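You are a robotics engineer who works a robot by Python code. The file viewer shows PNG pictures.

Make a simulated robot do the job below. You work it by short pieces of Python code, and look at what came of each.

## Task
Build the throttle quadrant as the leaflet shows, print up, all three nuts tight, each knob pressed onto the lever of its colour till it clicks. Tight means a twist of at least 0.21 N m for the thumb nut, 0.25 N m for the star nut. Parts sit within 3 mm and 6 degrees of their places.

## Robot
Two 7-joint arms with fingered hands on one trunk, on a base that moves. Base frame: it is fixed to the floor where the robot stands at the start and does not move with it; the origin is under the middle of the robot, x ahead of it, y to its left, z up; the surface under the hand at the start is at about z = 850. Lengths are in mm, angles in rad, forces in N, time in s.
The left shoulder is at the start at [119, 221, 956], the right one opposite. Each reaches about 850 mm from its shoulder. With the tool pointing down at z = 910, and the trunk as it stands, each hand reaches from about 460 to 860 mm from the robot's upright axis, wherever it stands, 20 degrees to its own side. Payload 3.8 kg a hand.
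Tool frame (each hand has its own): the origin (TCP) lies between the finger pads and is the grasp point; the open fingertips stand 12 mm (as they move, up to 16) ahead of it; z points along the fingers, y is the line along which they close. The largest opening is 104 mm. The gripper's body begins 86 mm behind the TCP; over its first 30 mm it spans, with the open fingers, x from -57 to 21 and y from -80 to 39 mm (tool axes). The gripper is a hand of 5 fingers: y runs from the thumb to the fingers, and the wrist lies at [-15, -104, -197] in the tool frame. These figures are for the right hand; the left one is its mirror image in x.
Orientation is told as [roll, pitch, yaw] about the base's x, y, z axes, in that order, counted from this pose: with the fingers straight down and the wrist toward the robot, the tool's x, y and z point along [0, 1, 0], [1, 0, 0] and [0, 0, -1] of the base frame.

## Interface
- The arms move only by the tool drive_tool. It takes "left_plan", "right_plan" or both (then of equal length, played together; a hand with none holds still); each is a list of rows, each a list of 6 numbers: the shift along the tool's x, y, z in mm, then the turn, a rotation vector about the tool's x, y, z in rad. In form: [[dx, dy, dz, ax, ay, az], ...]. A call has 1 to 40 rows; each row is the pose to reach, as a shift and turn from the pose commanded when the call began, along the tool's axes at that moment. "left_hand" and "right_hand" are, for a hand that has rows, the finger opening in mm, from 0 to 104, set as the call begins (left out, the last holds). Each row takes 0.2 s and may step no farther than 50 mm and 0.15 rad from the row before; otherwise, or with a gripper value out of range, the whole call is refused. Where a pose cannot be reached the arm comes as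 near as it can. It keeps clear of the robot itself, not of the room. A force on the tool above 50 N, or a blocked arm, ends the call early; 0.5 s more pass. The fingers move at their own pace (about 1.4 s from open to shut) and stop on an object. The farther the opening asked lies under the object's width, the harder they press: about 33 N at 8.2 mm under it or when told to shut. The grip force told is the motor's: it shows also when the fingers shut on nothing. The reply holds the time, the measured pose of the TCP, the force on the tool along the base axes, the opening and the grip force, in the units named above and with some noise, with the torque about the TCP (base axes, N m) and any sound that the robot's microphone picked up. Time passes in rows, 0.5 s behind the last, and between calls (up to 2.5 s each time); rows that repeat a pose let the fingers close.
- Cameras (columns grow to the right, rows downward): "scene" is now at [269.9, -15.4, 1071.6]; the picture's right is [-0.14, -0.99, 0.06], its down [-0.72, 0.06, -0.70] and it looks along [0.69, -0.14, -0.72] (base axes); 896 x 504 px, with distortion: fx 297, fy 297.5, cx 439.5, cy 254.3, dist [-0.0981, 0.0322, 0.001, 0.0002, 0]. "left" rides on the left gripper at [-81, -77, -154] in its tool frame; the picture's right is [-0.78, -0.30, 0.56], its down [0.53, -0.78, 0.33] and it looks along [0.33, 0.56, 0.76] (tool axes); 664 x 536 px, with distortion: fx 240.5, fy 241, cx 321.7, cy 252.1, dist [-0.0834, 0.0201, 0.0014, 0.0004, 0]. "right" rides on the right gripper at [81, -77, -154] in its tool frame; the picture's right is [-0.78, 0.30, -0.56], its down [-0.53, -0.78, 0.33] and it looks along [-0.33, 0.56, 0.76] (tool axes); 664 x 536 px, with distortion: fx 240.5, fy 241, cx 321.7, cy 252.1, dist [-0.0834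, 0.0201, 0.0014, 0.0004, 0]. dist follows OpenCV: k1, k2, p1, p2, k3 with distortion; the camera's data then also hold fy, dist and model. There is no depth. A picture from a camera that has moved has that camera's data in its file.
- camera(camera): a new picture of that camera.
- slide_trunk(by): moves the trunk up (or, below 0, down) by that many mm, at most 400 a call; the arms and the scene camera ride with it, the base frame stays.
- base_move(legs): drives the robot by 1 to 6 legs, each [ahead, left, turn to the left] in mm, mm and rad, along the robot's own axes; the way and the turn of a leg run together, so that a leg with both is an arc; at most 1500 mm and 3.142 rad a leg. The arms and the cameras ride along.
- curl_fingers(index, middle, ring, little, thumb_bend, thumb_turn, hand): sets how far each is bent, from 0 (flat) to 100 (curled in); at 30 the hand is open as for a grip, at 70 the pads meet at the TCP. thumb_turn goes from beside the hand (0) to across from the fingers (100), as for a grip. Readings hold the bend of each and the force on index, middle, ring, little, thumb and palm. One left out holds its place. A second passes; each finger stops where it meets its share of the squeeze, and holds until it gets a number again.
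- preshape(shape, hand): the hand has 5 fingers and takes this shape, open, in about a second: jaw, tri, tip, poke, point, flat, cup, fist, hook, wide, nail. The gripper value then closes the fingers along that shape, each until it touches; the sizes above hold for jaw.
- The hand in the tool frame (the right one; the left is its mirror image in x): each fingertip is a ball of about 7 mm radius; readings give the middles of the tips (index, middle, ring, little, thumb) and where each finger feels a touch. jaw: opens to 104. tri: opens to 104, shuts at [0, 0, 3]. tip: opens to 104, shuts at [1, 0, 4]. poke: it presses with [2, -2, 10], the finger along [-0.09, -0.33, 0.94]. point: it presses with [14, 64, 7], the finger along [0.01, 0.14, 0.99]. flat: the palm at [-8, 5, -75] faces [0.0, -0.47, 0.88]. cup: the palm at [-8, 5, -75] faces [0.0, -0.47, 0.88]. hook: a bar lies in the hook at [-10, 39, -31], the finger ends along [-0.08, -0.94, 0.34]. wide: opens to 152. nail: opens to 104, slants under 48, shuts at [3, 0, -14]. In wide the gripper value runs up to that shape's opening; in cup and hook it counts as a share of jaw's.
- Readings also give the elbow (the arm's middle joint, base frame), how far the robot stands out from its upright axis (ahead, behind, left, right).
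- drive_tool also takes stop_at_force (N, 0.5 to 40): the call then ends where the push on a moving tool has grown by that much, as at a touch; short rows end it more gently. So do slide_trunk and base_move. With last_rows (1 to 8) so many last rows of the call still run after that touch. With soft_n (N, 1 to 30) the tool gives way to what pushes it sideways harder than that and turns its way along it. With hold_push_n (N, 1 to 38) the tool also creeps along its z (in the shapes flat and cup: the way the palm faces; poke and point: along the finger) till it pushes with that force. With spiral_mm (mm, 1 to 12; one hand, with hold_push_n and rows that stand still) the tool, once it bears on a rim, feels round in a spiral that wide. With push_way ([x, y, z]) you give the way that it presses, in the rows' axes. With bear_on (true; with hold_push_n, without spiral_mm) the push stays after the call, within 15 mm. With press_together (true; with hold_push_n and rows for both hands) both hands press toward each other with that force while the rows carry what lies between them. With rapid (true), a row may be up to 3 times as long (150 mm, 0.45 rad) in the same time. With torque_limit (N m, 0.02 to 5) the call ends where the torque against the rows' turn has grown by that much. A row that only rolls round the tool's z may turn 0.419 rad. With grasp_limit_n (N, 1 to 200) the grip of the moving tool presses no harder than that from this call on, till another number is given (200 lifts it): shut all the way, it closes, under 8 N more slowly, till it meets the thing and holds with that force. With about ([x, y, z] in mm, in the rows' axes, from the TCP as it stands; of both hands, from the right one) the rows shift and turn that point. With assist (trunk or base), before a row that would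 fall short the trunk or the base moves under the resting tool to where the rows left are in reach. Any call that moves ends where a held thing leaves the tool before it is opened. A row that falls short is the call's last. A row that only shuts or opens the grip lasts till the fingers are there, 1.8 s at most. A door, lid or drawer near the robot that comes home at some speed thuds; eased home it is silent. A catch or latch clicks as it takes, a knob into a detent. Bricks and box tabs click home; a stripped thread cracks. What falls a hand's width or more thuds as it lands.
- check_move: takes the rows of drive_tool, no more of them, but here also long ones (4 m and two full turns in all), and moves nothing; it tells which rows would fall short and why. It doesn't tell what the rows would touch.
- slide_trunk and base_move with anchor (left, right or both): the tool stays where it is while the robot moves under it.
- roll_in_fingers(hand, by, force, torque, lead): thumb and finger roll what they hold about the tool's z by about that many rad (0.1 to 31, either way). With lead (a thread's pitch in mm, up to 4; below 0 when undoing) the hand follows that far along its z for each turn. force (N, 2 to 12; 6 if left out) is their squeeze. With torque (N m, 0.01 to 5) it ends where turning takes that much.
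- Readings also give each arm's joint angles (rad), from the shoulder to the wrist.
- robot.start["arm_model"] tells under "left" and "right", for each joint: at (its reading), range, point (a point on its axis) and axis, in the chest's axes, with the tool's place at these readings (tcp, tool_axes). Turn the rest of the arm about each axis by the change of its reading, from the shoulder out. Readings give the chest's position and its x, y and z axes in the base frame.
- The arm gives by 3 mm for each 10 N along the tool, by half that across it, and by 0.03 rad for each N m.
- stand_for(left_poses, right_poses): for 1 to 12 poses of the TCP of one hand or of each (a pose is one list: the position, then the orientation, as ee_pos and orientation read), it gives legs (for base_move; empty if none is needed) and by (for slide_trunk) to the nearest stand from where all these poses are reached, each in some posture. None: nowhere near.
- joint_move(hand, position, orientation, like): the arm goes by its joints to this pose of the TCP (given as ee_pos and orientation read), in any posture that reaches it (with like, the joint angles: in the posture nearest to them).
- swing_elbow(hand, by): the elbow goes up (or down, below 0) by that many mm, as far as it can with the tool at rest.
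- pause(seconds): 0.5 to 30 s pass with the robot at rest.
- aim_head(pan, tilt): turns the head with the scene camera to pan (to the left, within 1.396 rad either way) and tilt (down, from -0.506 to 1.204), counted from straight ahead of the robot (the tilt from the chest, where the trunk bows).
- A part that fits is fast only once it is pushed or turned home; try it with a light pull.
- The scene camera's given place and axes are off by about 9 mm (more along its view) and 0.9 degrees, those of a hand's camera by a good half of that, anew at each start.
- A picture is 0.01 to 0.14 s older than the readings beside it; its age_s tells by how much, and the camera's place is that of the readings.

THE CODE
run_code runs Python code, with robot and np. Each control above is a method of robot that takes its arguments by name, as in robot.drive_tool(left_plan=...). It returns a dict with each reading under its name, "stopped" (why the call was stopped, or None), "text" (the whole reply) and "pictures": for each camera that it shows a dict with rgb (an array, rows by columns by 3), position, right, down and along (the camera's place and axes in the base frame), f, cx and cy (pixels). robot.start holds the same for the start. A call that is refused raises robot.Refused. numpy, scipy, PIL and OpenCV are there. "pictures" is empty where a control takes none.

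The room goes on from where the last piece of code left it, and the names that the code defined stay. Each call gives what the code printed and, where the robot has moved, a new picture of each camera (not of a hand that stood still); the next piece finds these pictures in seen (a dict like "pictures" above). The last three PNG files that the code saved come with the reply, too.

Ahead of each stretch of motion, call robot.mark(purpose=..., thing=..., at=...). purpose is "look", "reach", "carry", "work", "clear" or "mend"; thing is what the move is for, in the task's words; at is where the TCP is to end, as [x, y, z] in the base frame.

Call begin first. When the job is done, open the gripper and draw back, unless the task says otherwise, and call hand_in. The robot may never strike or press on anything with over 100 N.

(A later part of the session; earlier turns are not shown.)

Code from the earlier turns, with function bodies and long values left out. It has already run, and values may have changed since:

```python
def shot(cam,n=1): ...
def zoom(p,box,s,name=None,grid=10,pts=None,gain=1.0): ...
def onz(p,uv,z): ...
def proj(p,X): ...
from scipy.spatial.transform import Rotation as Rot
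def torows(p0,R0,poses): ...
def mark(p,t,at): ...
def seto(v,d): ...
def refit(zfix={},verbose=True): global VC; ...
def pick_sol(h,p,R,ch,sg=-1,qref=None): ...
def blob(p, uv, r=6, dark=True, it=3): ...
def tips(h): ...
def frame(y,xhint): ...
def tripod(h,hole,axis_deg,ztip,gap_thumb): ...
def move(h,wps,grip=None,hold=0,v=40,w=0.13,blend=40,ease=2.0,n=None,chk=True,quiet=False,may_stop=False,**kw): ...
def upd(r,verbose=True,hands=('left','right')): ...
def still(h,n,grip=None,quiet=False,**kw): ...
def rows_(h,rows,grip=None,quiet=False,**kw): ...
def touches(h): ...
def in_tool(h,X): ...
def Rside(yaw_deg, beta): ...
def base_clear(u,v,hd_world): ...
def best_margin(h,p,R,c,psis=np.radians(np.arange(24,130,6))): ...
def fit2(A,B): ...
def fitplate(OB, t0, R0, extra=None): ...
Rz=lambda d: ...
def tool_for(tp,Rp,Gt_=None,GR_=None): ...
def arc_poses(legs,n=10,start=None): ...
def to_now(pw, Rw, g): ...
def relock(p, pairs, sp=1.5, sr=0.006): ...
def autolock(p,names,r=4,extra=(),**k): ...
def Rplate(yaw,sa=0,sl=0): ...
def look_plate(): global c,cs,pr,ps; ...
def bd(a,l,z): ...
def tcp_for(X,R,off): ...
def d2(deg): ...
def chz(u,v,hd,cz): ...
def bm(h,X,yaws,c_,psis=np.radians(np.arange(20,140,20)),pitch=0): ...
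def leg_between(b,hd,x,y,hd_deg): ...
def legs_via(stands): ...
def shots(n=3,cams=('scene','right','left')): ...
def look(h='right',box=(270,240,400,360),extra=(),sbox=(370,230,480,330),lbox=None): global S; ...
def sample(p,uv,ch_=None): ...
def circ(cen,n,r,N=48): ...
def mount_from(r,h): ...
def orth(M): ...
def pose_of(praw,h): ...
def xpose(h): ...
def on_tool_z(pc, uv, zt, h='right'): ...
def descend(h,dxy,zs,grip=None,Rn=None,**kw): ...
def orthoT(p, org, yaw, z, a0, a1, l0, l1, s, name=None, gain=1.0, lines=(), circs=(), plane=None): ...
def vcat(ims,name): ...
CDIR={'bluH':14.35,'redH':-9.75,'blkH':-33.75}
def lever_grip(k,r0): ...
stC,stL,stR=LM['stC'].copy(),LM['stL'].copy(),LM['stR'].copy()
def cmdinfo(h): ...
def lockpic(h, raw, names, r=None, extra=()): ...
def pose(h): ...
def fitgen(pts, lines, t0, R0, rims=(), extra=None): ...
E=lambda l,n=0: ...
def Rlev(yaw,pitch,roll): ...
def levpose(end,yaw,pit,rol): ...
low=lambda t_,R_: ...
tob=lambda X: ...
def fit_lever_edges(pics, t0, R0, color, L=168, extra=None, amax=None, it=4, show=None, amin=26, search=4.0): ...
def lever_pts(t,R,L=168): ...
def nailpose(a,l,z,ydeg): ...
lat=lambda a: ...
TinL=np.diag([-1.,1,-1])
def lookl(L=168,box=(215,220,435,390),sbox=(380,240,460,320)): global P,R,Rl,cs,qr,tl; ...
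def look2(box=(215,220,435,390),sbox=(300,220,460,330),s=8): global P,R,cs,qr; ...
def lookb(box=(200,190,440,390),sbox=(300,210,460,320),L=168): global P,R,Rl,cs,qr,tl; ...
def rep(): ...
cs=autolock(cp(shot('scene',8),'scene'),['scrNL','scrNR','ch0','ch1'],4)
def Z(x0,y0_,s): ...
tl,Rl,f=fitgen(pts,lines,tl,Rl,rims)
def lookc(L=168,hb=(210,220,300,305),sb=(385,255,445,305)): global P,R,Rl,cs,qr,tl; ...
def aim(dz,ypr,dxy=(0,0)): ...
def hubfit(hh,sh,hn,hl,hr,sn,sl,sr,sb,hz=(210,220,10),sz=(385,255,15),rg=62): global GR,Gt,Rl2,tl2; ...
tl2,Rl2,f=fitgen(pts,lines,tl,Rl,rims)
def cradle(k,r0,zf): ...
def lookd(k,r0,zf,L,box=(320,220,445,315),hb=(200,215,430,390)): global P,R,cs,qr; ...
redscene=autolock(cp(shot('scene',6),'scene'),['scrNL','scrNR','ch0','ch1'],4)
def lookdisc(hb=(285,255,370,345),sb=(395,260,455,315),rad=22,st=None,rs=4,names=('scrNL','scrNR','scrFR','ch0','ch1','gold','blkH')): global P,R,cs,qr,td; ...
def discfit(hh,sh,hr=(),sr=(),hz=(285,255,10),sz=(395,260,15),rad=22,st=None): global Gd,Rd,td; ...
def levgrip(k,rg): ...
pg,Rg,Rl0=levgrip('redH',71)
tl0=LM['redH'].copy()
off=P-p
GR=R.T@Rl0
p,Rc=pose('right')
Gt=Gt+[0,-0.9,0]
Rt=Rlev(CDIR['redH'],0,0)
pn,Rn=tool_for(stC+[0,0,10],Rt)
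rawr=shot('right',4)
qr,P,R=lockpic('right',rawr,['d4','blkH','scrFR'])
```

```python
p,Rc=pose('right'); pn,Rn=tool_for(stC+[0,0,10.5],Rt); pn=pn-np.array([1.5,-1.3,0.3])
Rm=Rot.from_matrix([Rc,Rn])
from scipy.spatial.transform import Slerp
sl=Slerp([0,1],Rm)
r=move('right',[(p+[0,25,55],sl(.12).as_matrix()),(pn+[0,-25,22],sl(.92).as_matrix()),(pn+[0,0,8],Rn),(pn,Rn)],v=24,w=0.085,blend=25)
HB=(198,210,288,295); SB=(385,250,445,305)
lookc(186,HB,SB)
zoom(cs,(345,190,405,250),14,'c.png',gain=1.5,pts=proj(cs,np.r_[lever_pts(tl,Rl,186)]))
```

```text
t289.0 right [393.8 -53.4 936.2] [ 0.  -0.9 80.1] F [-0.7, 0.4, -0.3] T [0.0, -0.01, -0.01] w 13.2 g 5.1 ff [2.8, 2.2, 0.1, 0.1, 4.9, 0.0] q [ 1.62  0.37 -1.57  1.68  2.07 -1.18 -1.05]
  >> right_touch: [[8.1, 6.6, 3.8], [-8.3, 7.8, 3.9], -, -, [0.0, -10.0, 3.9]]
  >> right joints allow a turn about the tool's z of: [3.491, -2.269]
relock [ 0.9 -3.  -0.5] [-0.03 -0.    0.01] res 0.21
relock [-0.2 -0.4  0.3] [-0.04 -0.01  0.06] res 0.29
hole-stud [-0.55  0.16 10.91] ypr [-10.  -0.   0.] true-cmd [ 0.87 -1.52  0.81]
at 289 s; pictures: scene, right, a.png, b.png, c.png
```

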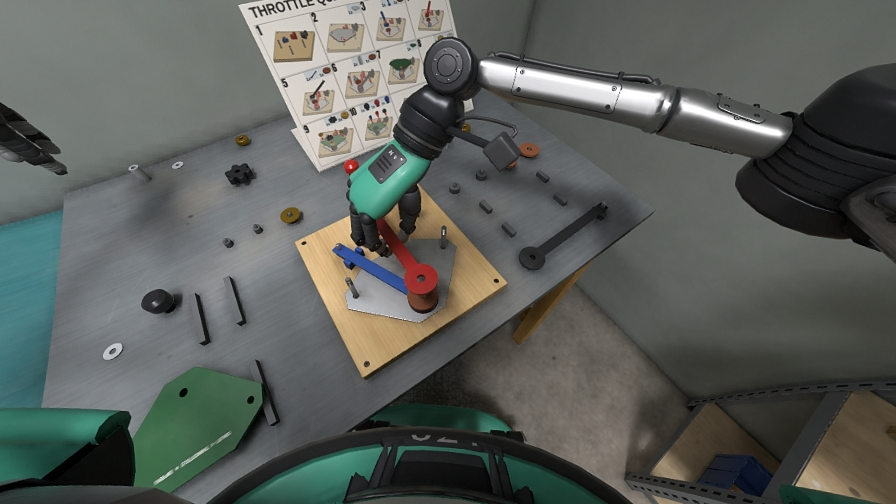

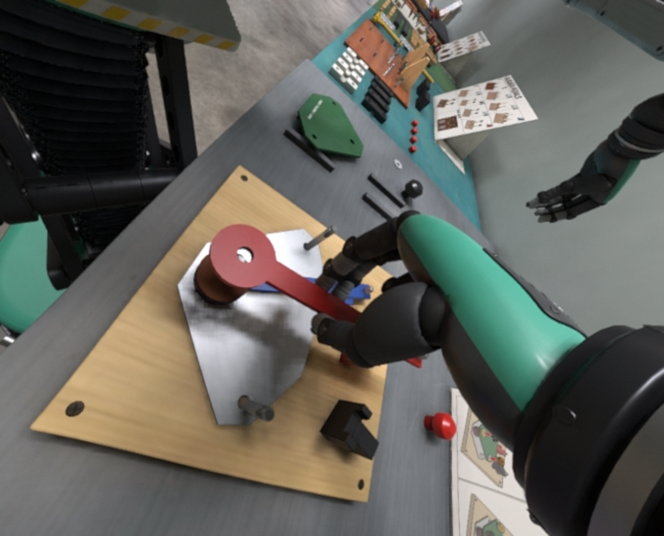

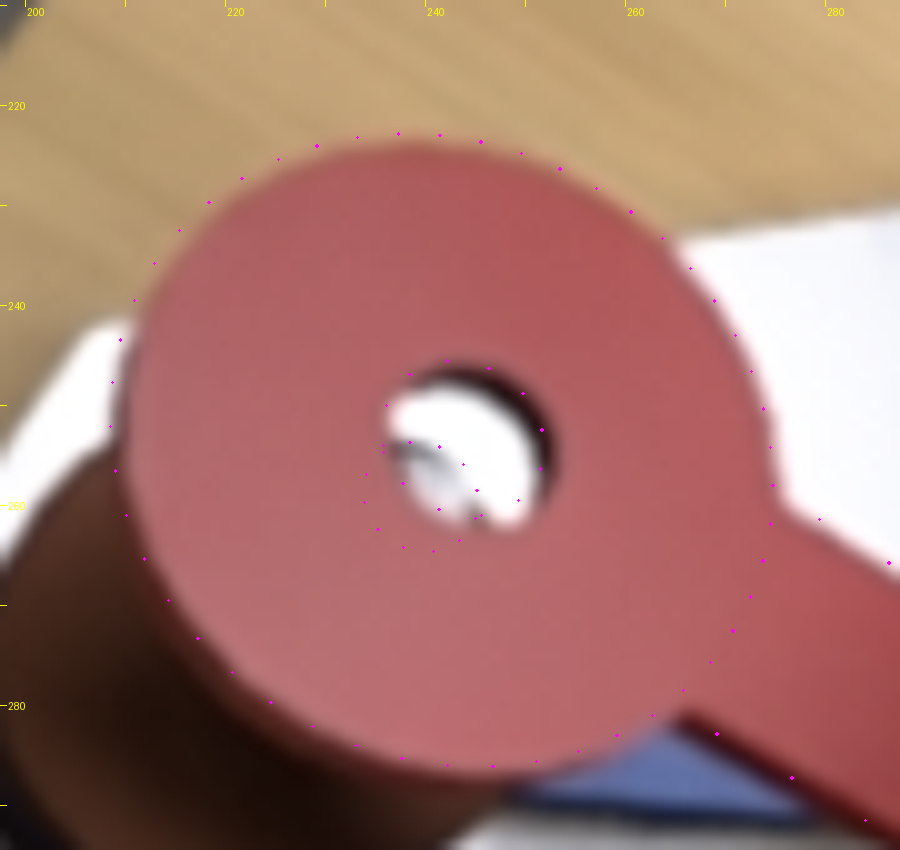

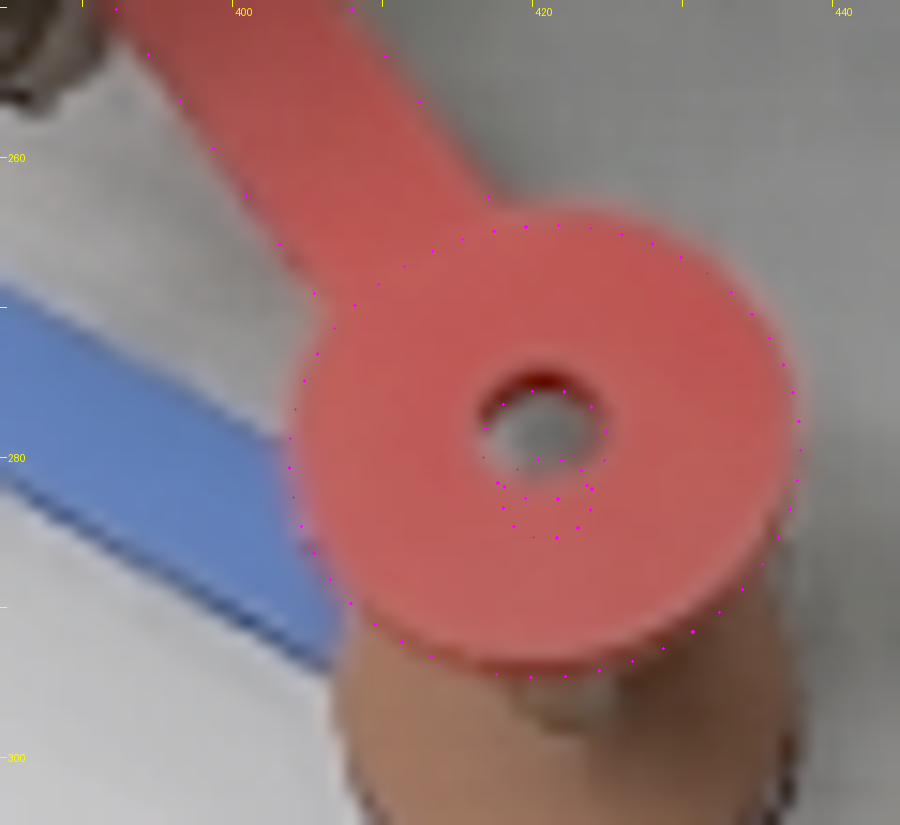

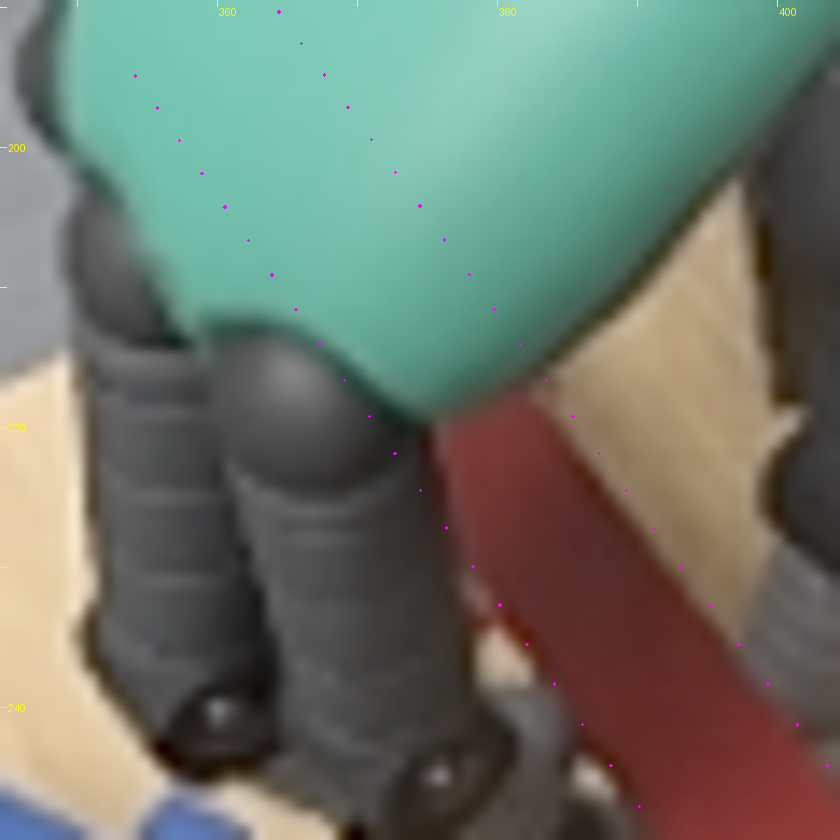

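```python
def hubfit(hh,sh,hn,hl,hr,sn,sl,sr,sb,hz=(210,220,10),sz=(385,255,15),rg=62,more=()):
    global tl2,Rl2,Gt,GR
    h=Z(*hz); s_=Z(*sz)
    pts=[(qr,(0,0,0),h(*hh),1.5),(cs,(0,0,0),s_(*sh),1.5),(qr,(20.1,9,0),h(*hn[0]),.7),(qr,(20.1,-9,0),h(*hn[1]),.5),(cs,(20.1,-9,0),s_(*sn),.7)]+list(more)
    lines=[(qr,*E(9),h(*hl[0]),1),(qr,*E(-9),h(*hl[1]),.7),(cs,*E(-9),s_(*sl[0]),1),(cs,*E(9,-6),s_(*sl[1]),.5)]
    rims=[(qr,(0,0,0),22,h(*x),1) for x in hr]+[(cs,(0,0,0),22,s_(*x),1) for x in sr]+[(cs,(0,0,-6),22,s_(*sb),.5)]
    tl2,Rl2,f=fitgen(pts,lines,tl,Rl,rims,extra=lambda t,R_:(t+R_@[rg,0,0]-tl-Rl@[rg,0,0])*.7)
    print('top-stud',(tl2-stC).round(2),Rot.from_matrix(Rl2).as_euler('ZYX',degrees=True).round(2),'rms',f.std().round(2),'max',np.abs(f).max().round(1))
    print('bottom hole - stud',(tl2+Rl2@[0,0,-6]-stC).round(2)); Gt=(tl2-P)@R; GR=R.T@Rl2; print(Gt,Rot.from_matrix(TinL@GR).as_euler('ZYX',degrees=True))
hubfit((472,446),(542.5,425),[(788,507),(685,710)],[(895,574),(890,830)],[(420,140),(620,205),(720,305),(772,420),(127,420),(190,610),(330,735),(480,776),(590,750)],(505,208),[(410,92),(225,172)],[(560,205),(799,415),(288,430),(720,265),(540,657)],(550,678),hz=(198,210,10),sz=(385,250,15),rg=71)
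zoom(qr,(390,340,435,375),16,'c.png',gain=1.5,pts=proj(qr,np.r_[lever_pts(tl2,Rl2,186)]))
```

```text
top-stud [ 0.15 -0.59 12.21] [-9.57  1.15 -1.92] rms 0.33 max 0.8
bottom hole - stud [-0.   -0.77  6.22]
[70.51  0.06 -0.2 ] [ 0.44  1.11 -2.9 ]
at 289 s; pictures: c.png
```

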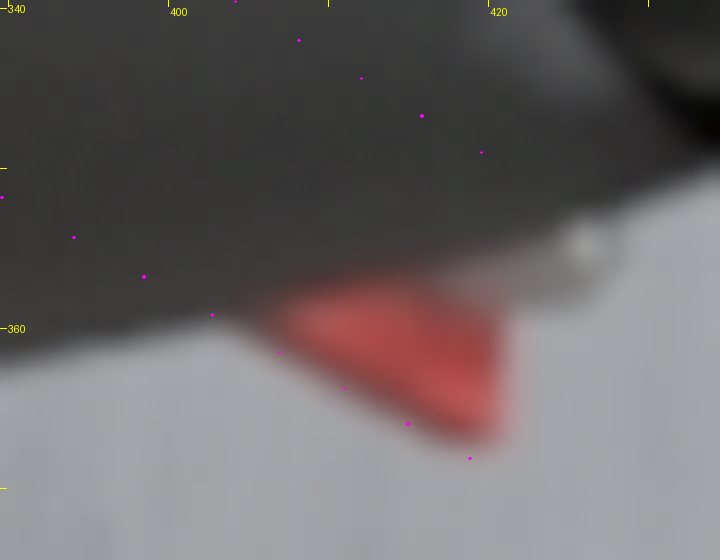

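```python
hubfit((472,446),(542.5,425),[(788,507),(685,710)],[(895,574),(890,830)],[(420,140),(620,205),(720,305),(772,420),(127,420),(190,610),(330,735),(480,776),(590,750)],(505,208),[(410,92),(225,172)],[(560,205),(799,415),(288,430),(720,265),(540,657)],(550,678),hz=(198,210,10),sz=(385,250,15),rg=71,more=[(qr,(186,-9,0),Z(390,340,16)(505,443),1)])
b=tl2+Rl2@[0,0,-6]-stC
r=descend('right',(-b[0],-b[1]),[1.2,2.6,b[2]-2.2,b[2]-1.6])
lookc(186,HB,SB)
```

```text
top-stud [ 0.17 -0.6  12.06] [-9.33  0.49 -1.93] rms 0.34 max 0.7
bottom hole - stud [ 0.09 -0.79  6.07]
[70.48  0.05 -0.04] [ 0.7   0.45 -2.91]
t290.2 right [392.8 -52.4 933.2] [ 0.  -0.9 80.1] F [0.5, -0.6, -0.9] T [0.01, 0.02, 0.01] w 13.2 g 5.3 ff [2.9, 2.3, 0.0, 0.0, 5.3, 0.0] q [ 1.62  0.37 -1.58  1.68  2.06 -1.17 -1.05]
  >> right_touch: [[8.7, 6.9, 3.7], [-8.9, 8.5, 3.1], -, -, [0.1, -11.0, 3.7]]
  >> right joints allow a turn about the tool's z of: [3.491, -2.269]
relock [ 0.8 -0.7 -0.3] [-0.01 -0.   -0.02] res 0.21
relock [-0.3 -0.6  0.3] [-0.03  0.    0.07] res 0.35
hole-stud [-0.03  0.33  7.47] ypr [-9.3  0.5 -1.9] true-cmd [ 0.68 -1.39  0.46]
at 290 s; pictures: scene, right, a.png, b.png
```

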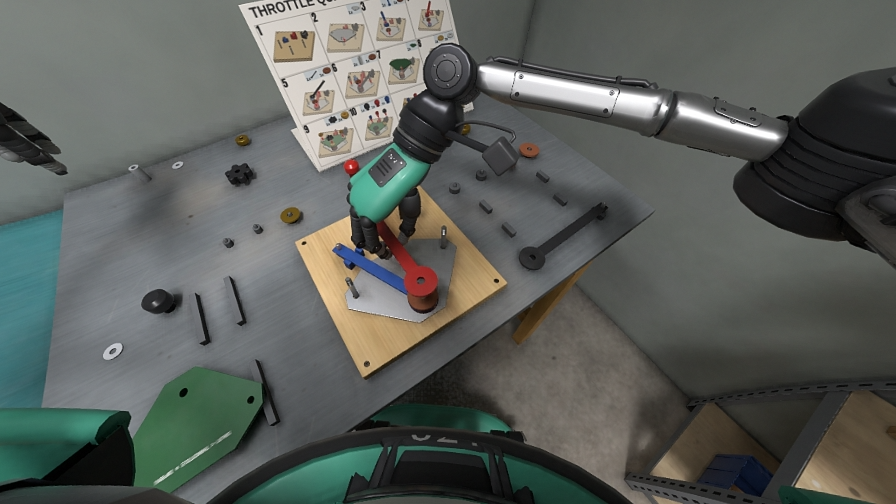

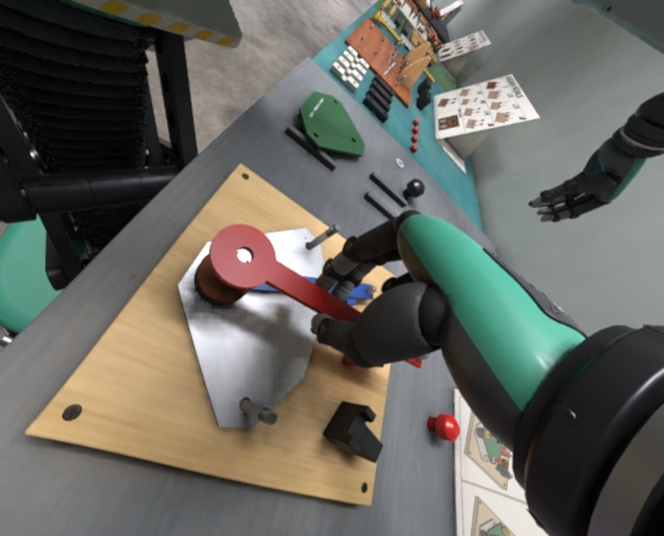

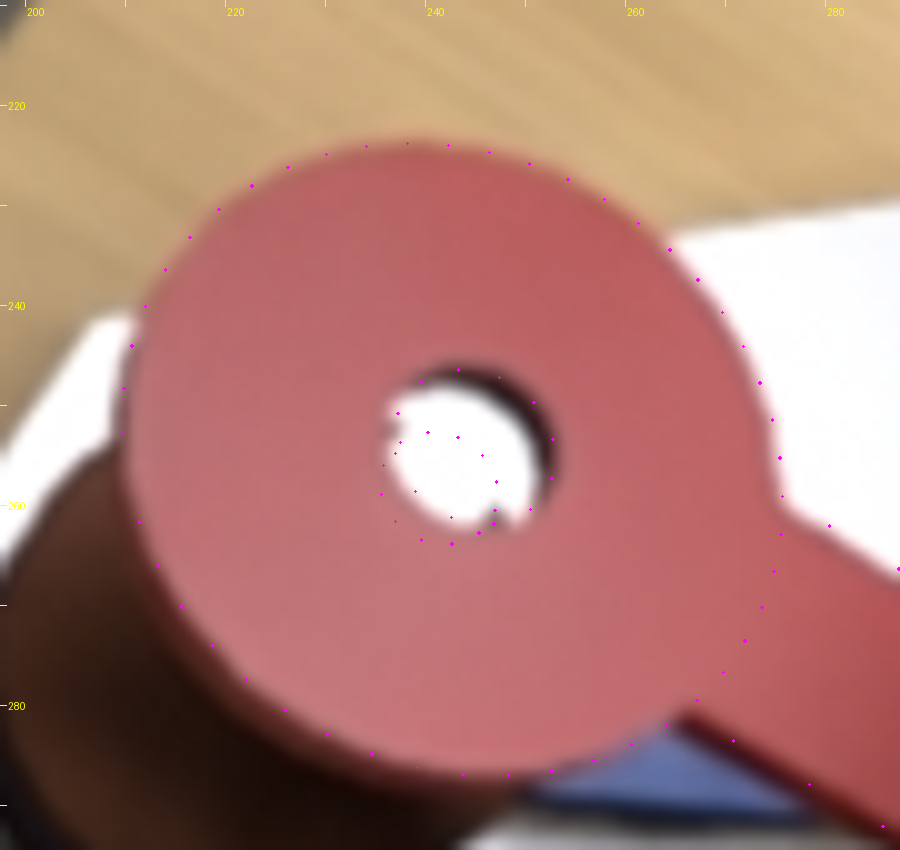

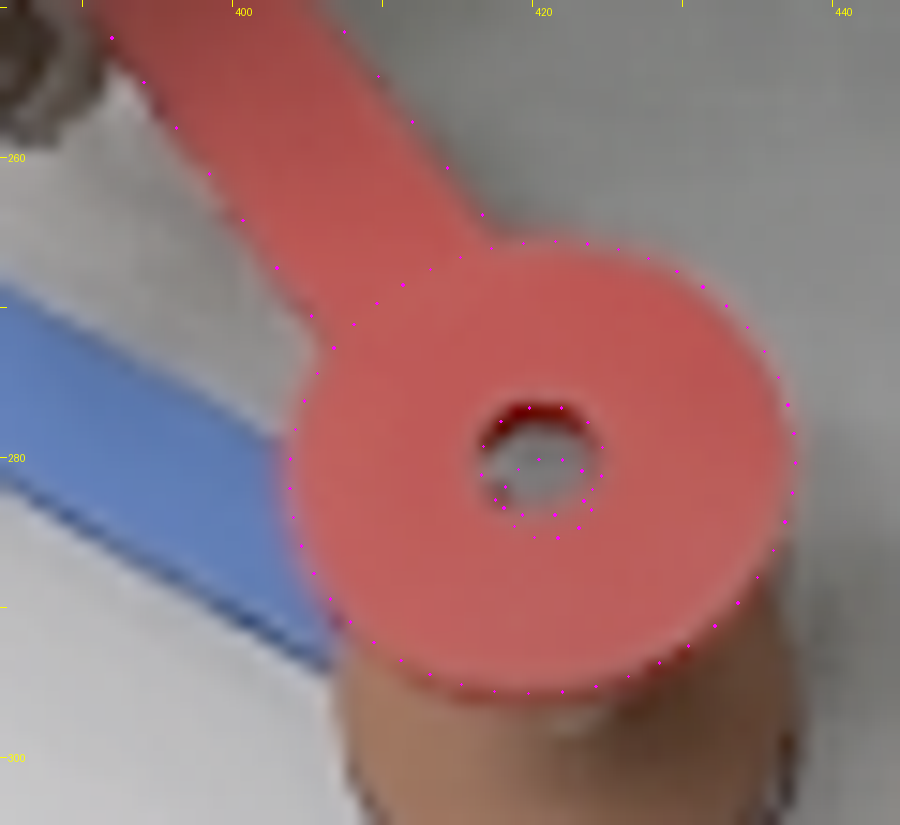

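```python
r=descend('right',(0.15,-0.25),[0.8,1.6,2.5,3.5,4.6,5.6])
lookc(186,HB,SB)
```

```text
t291.6 right [395.  -52.6 927.8] [ 0.  -0.9 80.1] F [-0.5, -0.6, -0.9] T [0.02, 0.04, 0.0] w 13.3 g 4.9 ff [2.8, 2.5, 0.1, 0.0, 5.4, 0.0] q [ 1.61  0.37 -1.58  1.67  2.05 -1.17 -1.06]
  >> right_touch: [[9.4, 6.6, 4.4], [-8.1, 7.0, 3.9], -, -, [0.2, -11.1, 3.1]]
  >> right joints allow a turn about the tool's z of: [3.491, -2.269]
relock [ 1.2 -1.7 -0.1] [-0.02 -0.   -0.02] res 0.32
relock [-0.3 -0.6  0.3] [-0.03  0.    0.07] res 0.35
hole-stud [ 0.93 -0.26  2.5 ] ypr [-9.3  0.5 -1.9] true-cmd [ 1.56 -1.87  1.32]
at 292 s; pictures: scene, right, a.png, b.png
```

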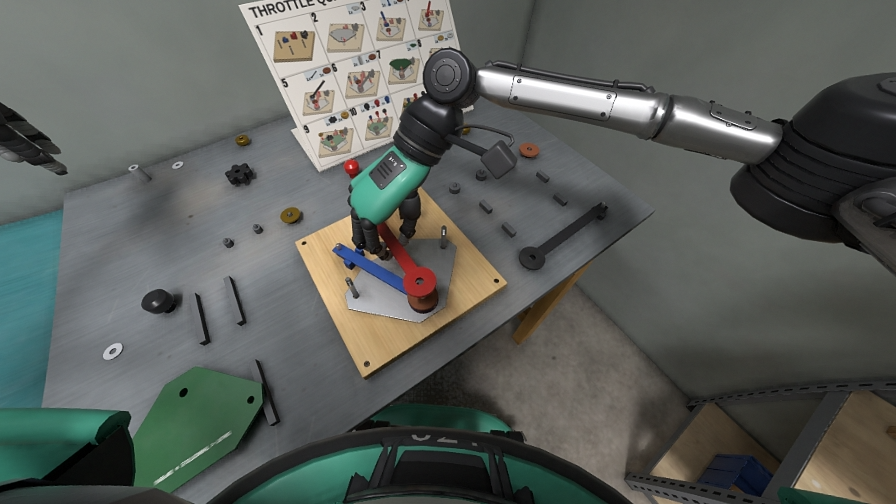

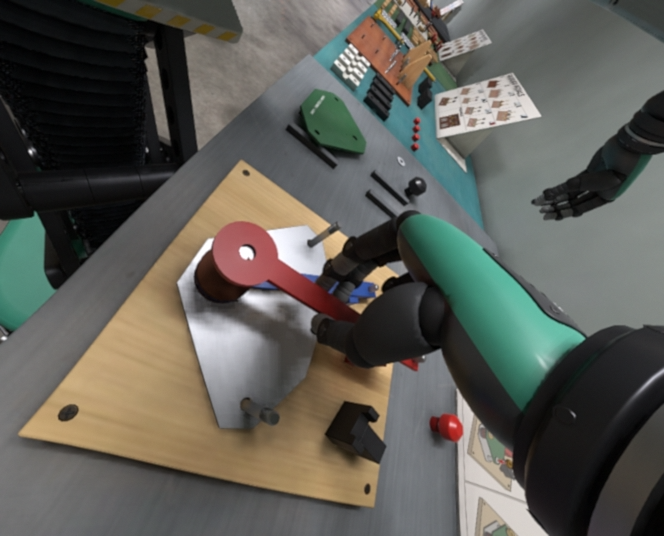

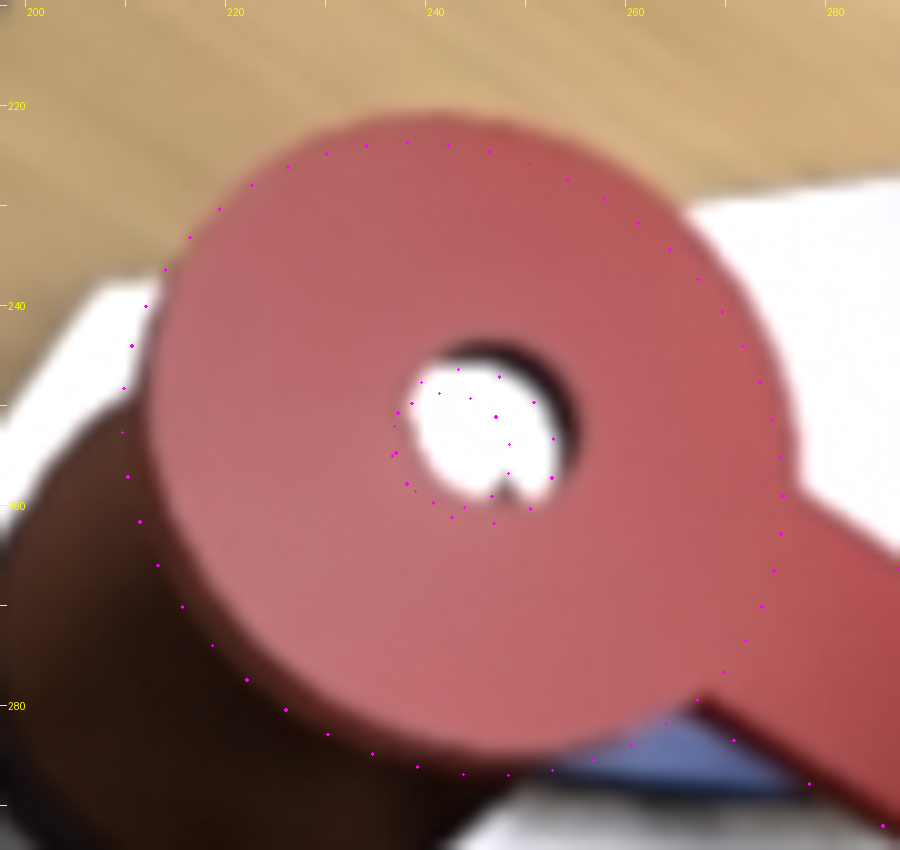

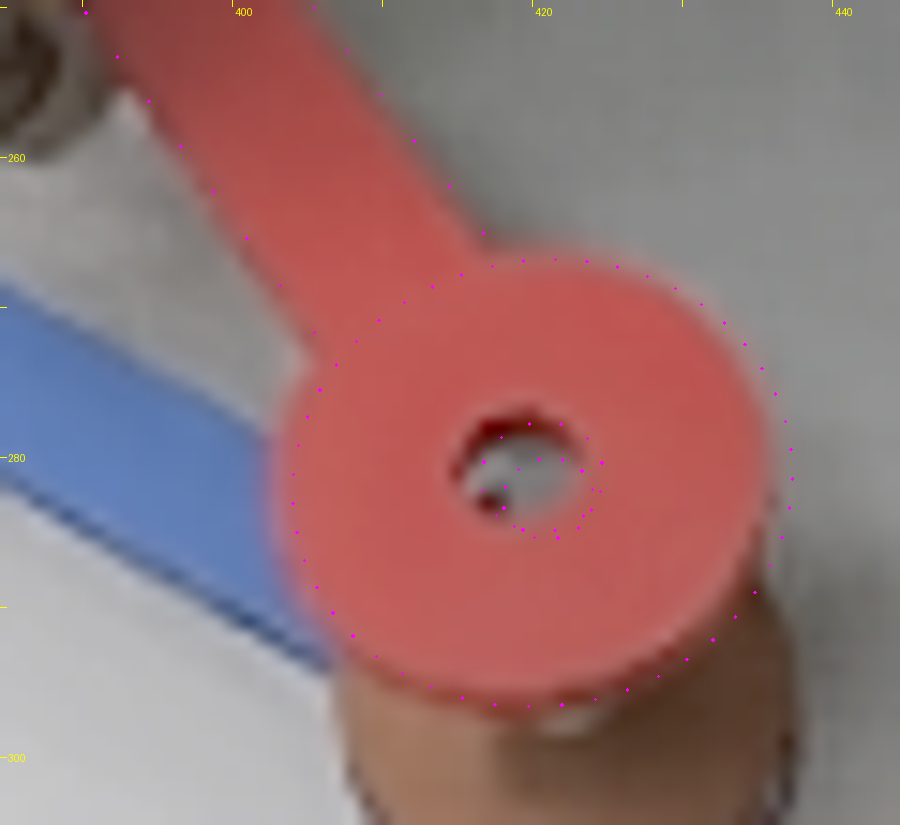

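```python
Gt_free,GR_free=Gt.copy(),GR.copy()
hubfit((495,420),(517.5,463.5),[(803,485),(700,693)],[(895,552),(890,815)],[(440,108),(630,170),(740,275),(797,420),(148,400),(210,580),(340,700),(500,754),(610,727)],(485,245),[(390,122),(205,205)],[(550,243),(775,470),(268,475),(700,305),(520,692)],(520,716),hz=(198,210,10),sz=(385,250,15),rg=71)
zoom(qr,(390,340,435,378),16,'c.png',gain=1.5,pts=proj(qr,np.r_[lever_pts(tl2,Rl2,186)]))
for i in range(4):
    rawr=shot('right',3); q_,P_,R_=lockpic('right',rawr,['scrNL','scrNR','ch0','ch1','gold','scrFR']); print(P_-pose('right')[0])
```

```text
top-stud [1.41 0.91 5.26] [-10.53   2.83  -2.06] rms 0.43 max 1.1
bottom hole - stud [ 1.08  0.75 -0.73]
[70.21  1.32 -2.78] [-0.55  2.8  -3.08]
relock [ 1.2 -1.5  0.1] [-0.04 -0.    0.01] res 0.52
[ 1.64 -1.7   1.51]
relock [ 1.2 -1.5  0.1] [-0.04 -0.    0.01] res 0.52
[ 1.63 -1.7   1.51]
relock [ 1.2 -1.5  0.1] [-0.04 -0.    0.01] res 0.52
[ 1.63 -1.7   1.51]
relock [ 1.2 -1.5  0.1] [-0.04 -0.    0.01] res 0.52
[ 1.63 -1.7   1.51]
at 292 s; pictures: c.png
```

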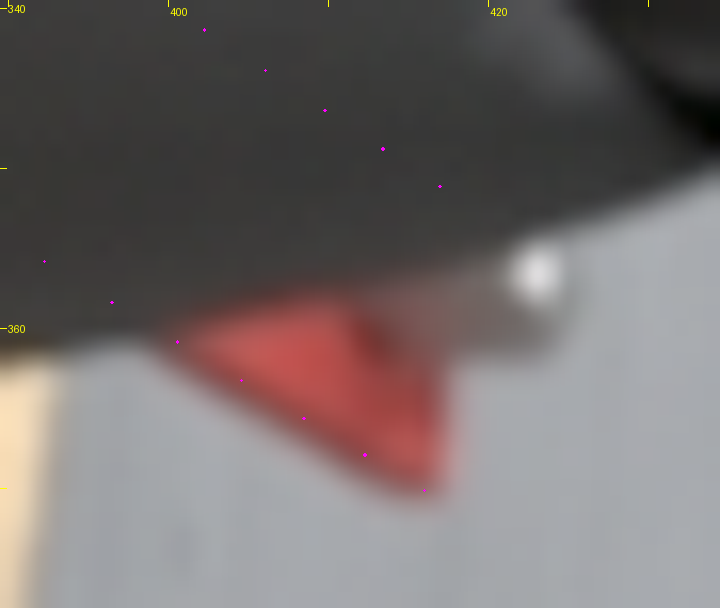

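```python
p,Rc=pose('right')
r=rows_('right',torows(p,Rc,[(p+np.array([-1.15,-0.6,0])*k+[0,0,-z],Rc) for k,z in[(.4,0),(.75,0),(1,0.2),(1,0.8)]]))
lookc(186,HB,SB)
```

```text
t292.6 right [393.1 -53.8 926.7] [ 0.  -0.9 80.1] F [0.8, 0.5, -0.4] T [-0.01, 0.0, -0.03] w 11.3 g 4.5 ff [2.7, 1.8, 0.0, 0.0, 4.6, 0.0] q [ 1.61  0.38 -1.58  1.67  2.05 -1.17 -1.06]
  >> right_touch: [[8.8, 6.7, 3.3], [-8.8, 7.1, 4.5], -, -, [-0.3, -11.1, 4.1]]
  >> right joints allow a turn about the tool's z of: [3.491, -2.269]
relock [ 0.8 -1.  -0.6] [-0.01 -0.   -0.  ] res 0.11
relock [-0.3 -0.6  0.3] [-0.03  0.    0.07] res 0.35
hole-stud [-0.11 -0.22  4.56] ypr [-10.6   2.9  -2.1] true-cmd [ 1.03 -2.46  1.21]
at 293 s; pictures: scene, a.png, b.png
```

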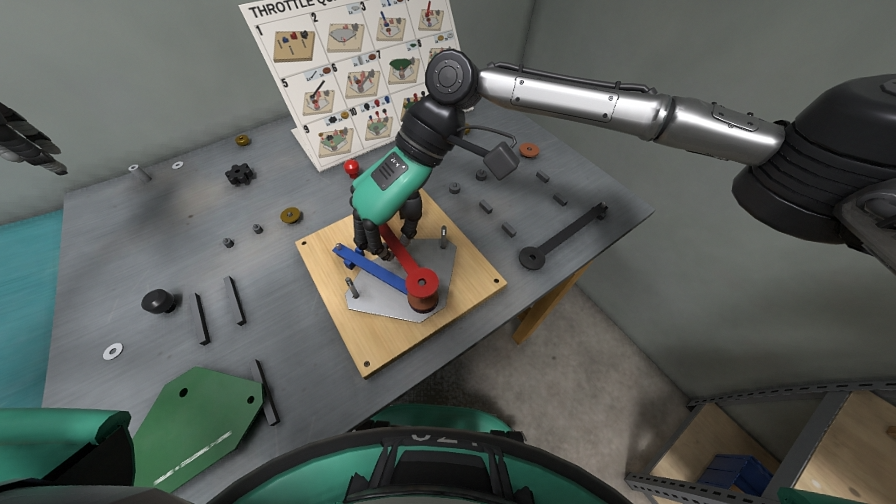

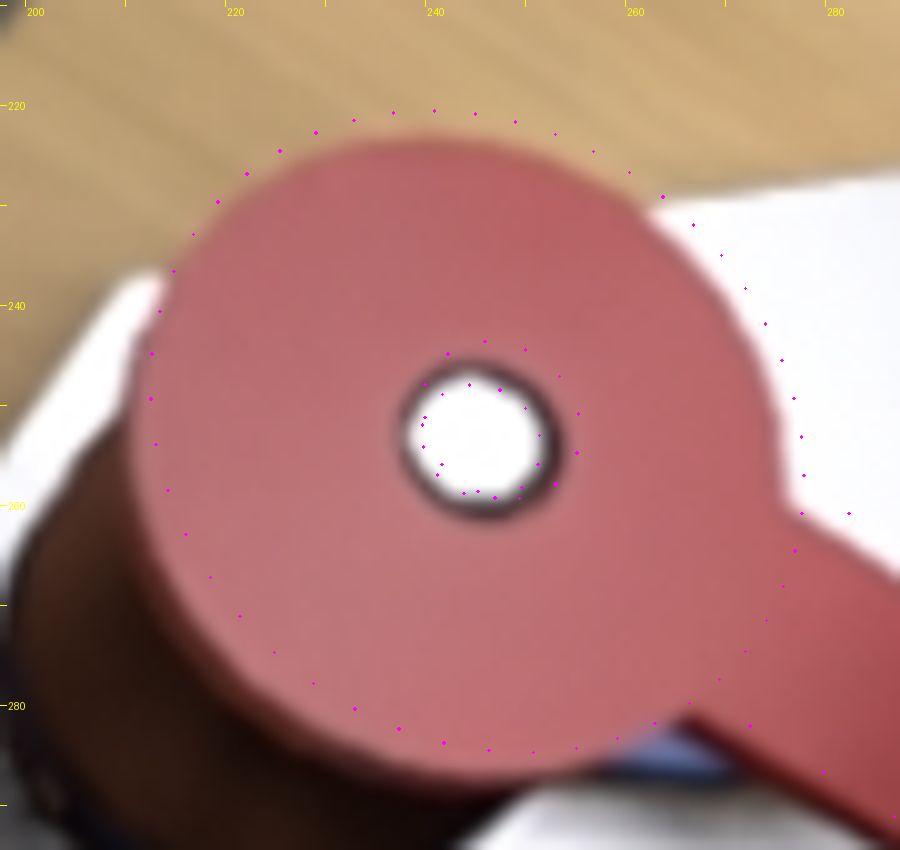

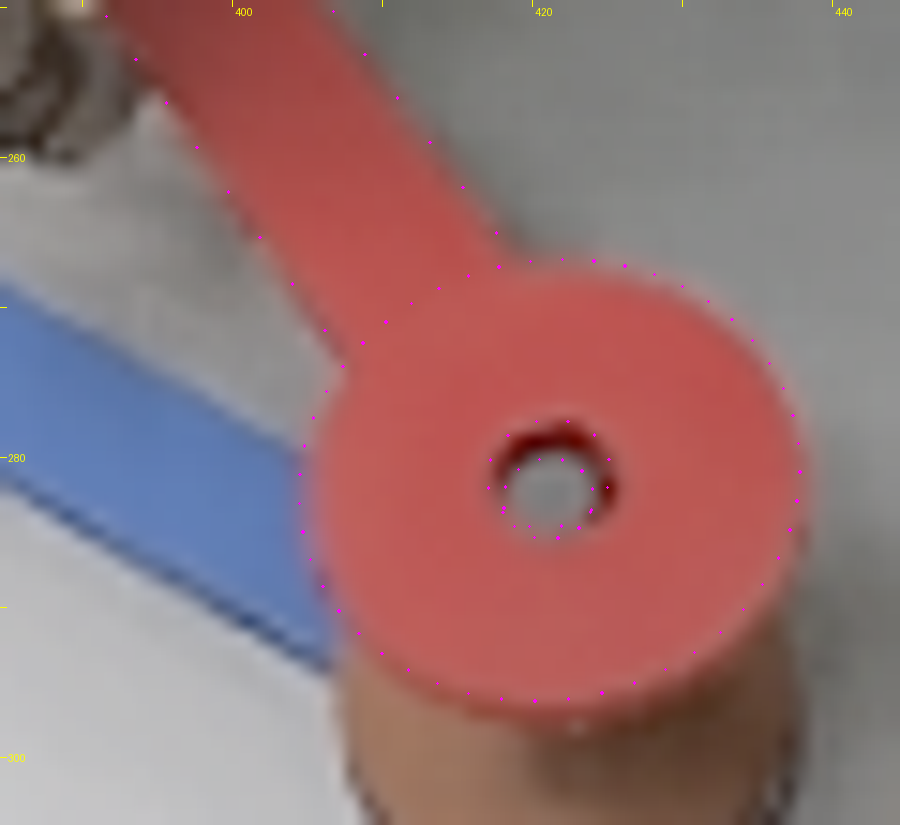

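```python
Gt,GR=Gt_free.copy(),GR_free.copy()
p,Rc=pose('right')
r=rows_('right',torows(p,Rc,[(p+[0.15,0.75,-z],Rc) for z in(1,3,5.5,8,10.5,13,15,17)]))
lookc(186,HB,(385,255,445,310))
zoom(qr,(380,335,435,385),16,'c.png',gain=1.5,pts=proj(qr,np.r_[lever_pts(tl,Rl,186),cradle('redH',142,887)]))
```

```text
t294.5 right [392.8 -53.9 910.1] [ 0.  -0.9 80.1] F [-0.8, 1.0, -1.4] T [0.01, 0.03, -0.01] w 11.0 g 5.1 ff [2.6, 2.2, 0.0, 0.1, 4.6, 0.0] q [ 1.57  0.37 -1.59  1.66  2.03 -1.15 -1.08]
  >> right_touch: [[10.2, 7.4, 4.3], [-9.1, 6.8, 3.5], -, -, [-0.3, -11.2, 4.1]]
  >> right joints allow a turn about the tool's z of: [3.491, -2.269]
relock [ 1.  -1.  -1.3] [-0.02  0.   -0.02] res 0.21
relock [-0.3 -0.6  0.3] [-0.03  0.    0.07] res 0.35
hole-stud [ -0.55  -0.4  -16.03] ypr [-9.3  0.5 -1.8] true-cmd [ 1.05 -1.99  0.39]
at 295 s; pictures: scene, right, a.png, b.png, c.png
```

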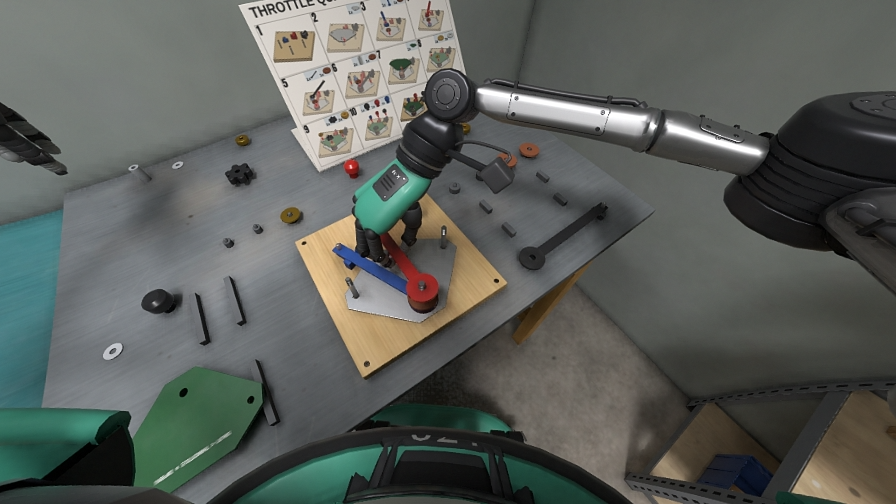

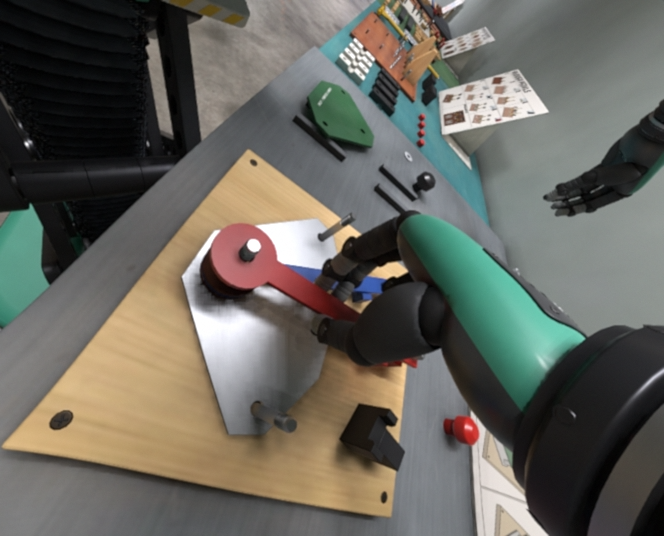

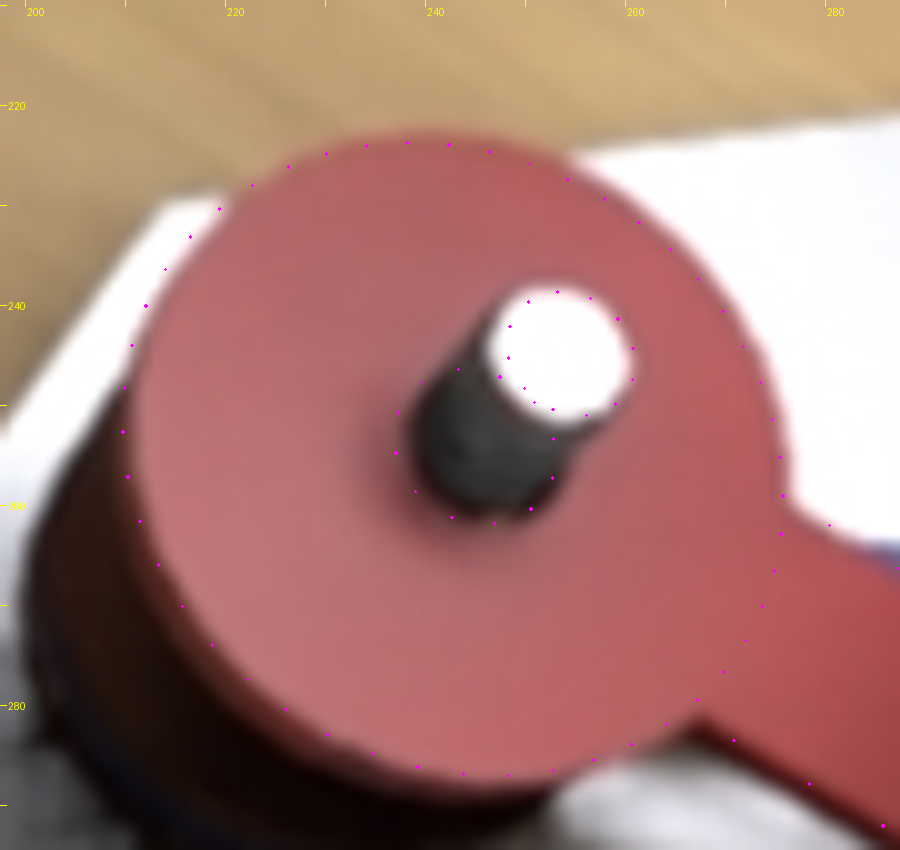

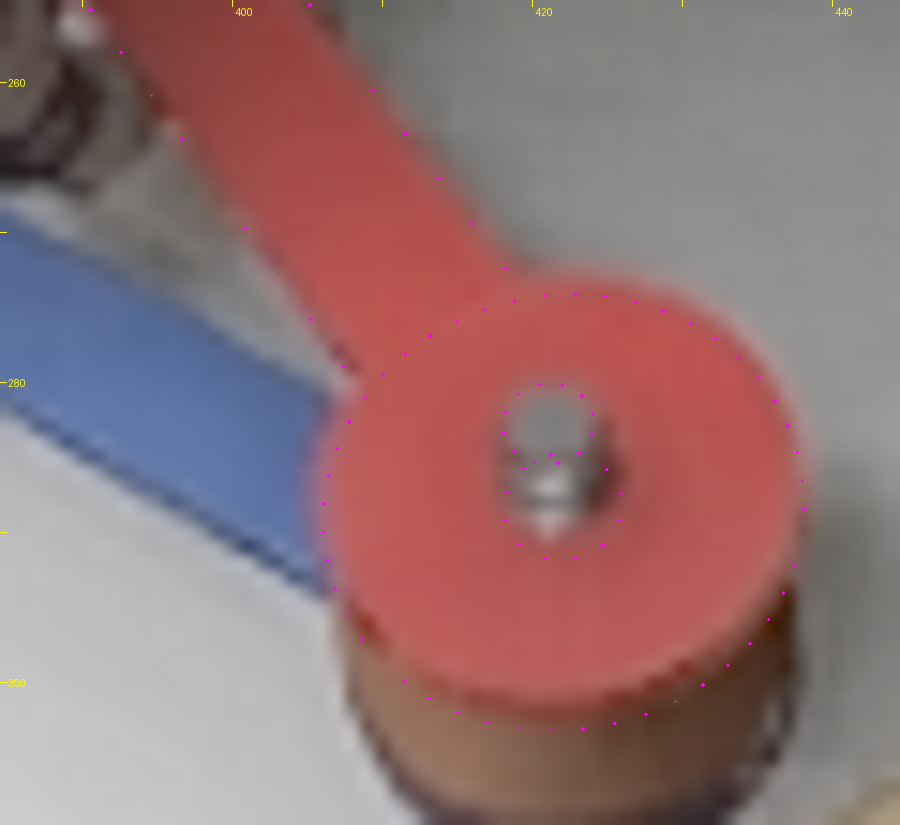

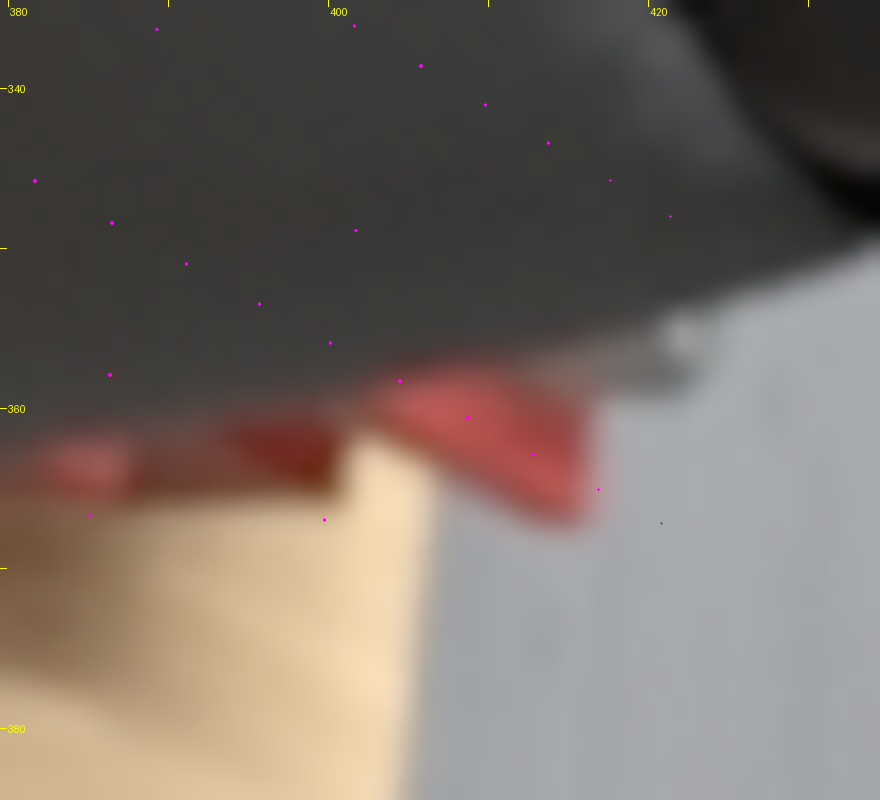

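```python
h2=Z(380,335,16); k='redH'
def al(X,k): return np.round([(X-stC)@d2(CDIR[k]),(X-stC)@d2(CDIR[k]+90),X[2]],1)
for z in(900,902,904,906): print(al(onz(qr,h2(593,525),z).ravel(),k))
for z in(886,887,888): print('tongue',al(onz(qr,h2(345,507),z).ravel(),k))
for z in(894,895,896): print('wall',al(onz(qr,h2(128,492),z).ravel(),k))
orthoT(redscene,stC,CDIR[k],896,125,200,-30,30,10,'a.png',gain=1.5,lines=[((125,9),(200,9)),((125,-9),(200,-9))])
```

```text
[190.4  -6.5 900. ]
[187.8  -7.4 902. ]
[185.1  -8.2 904. ]
[182.5  -9.1 906. ]
tongue [184.9  -7.3 886. ]
tongue [183.7  -7.7 887. ]
tongue [182.5  -8.  888. ]
wall [157.2 -15.6 894. ]
wall [156.2 -16.  895. ]
wall [155.1 -16.4 896. ]
Traceback (most recent call last):
  File "code203", line 6, in <module>
    orthoT(redscene,stC,CDIR[k],896,125,200,-30,30,10,'a.png',gain=1.5,lines=[((125,9),(200,9)),((125,-9),(200,-9))])
    ~~~~~~^^^^^^^^^^^^^^^^^^^^^^^^^^^^^^^^^^^^^^^^^^^^^^^^^^^^^^^^^^^^^^^^^^^^^^^^^^^^^^^^^^^^^^^^^^^^^^^^^^^^^^^^^^^
  File "code108", line 15, in orthoT
    for a in np.arange(a0,a1,2.): d.point(F(a,l),fill=(0,255,255))
                                          ~^^^^^
  File "code108", line 9, in <lambda>
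    im=Image.fromarray(rgb); d=ImageDraw.Draw(im); F=lambda a,l:((a-a0)*s,(l1-l)*s)
                                                                           ~~^~
TypeError: unsupported operand type(s) for -: 'int' and 'tuple'
at 295 s; pictures: none, as the robot has not moved
```

```python
p,Rc=pose('right')
r=rows_('right',torows(p,Rc,[(p+[0.3,0,-z],Rc) for z in(1.5,3.5,6,8.5,11,12.8)]),stop_at_force=4)
r=still('right',2,grip=24)
lookd('redH',142,887,186,box=(330,200,455,320),hb=(190,205,440,390))
```

```text
t296.3 right [393.2 -52.2 896.9] [ 0.1 -0.9 80. ] F [-0.3, 0.0, -1.2] T [-0.05, 0.02, 0.02] w 11.0 g 5.0 ff [2.7, 2.1, 0.0, 0.0, 5.0, 0.0] q [ 1.57  0.37 -1.62  1.66  2.02 -1.13 -1.09]
  >> right_touch: [[8.6, 6.4, 3.9], [-8.6, 6.7, 4.3], -, -, [0.2, -10.6, 3.8]]
  >> right joints allow a turn about the tool's z of: [3.491, -2.269]
t297.9 right [393.2 -52.2 897.2] [ 0.  -0.9 80.1] F [-0.2, -0.1, -0.8] T [-0.02, 0.0, 0.0] w 20.8 g 0.0 ff [0.0, 0.0, 0.1, 0.0, 0.0, 0.1] q [ 1.57  0.37 -1.62  1.66  2.02 -1.13 -1.1 ]
  >> left_mean force: [0.01, -0.12, 0.06]
  >> right_mean force: [-0.2, -0.23, -0.12]
  >> right joints allow a turn about the tool's z of: [3.491, -2.269]
relock [ 0.8 -1.4 -1.7] [-0.03  0.01 -0.04] res 0.48
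relock [-0.3 -0.5  0.3] [-0.03  0.    0.06] res 0.28
tips along,lat,z [(np.float64(62.1), np.float64(18.6), np.float64(893.4)), (np.float64(79.4), np.float64(18.5), np.float64(893.4)), (np.float64(69.9), np.float64(-20.5), np.float64(892.7))]
at 298 s; pictures: scene, right, a.png, b.png
```

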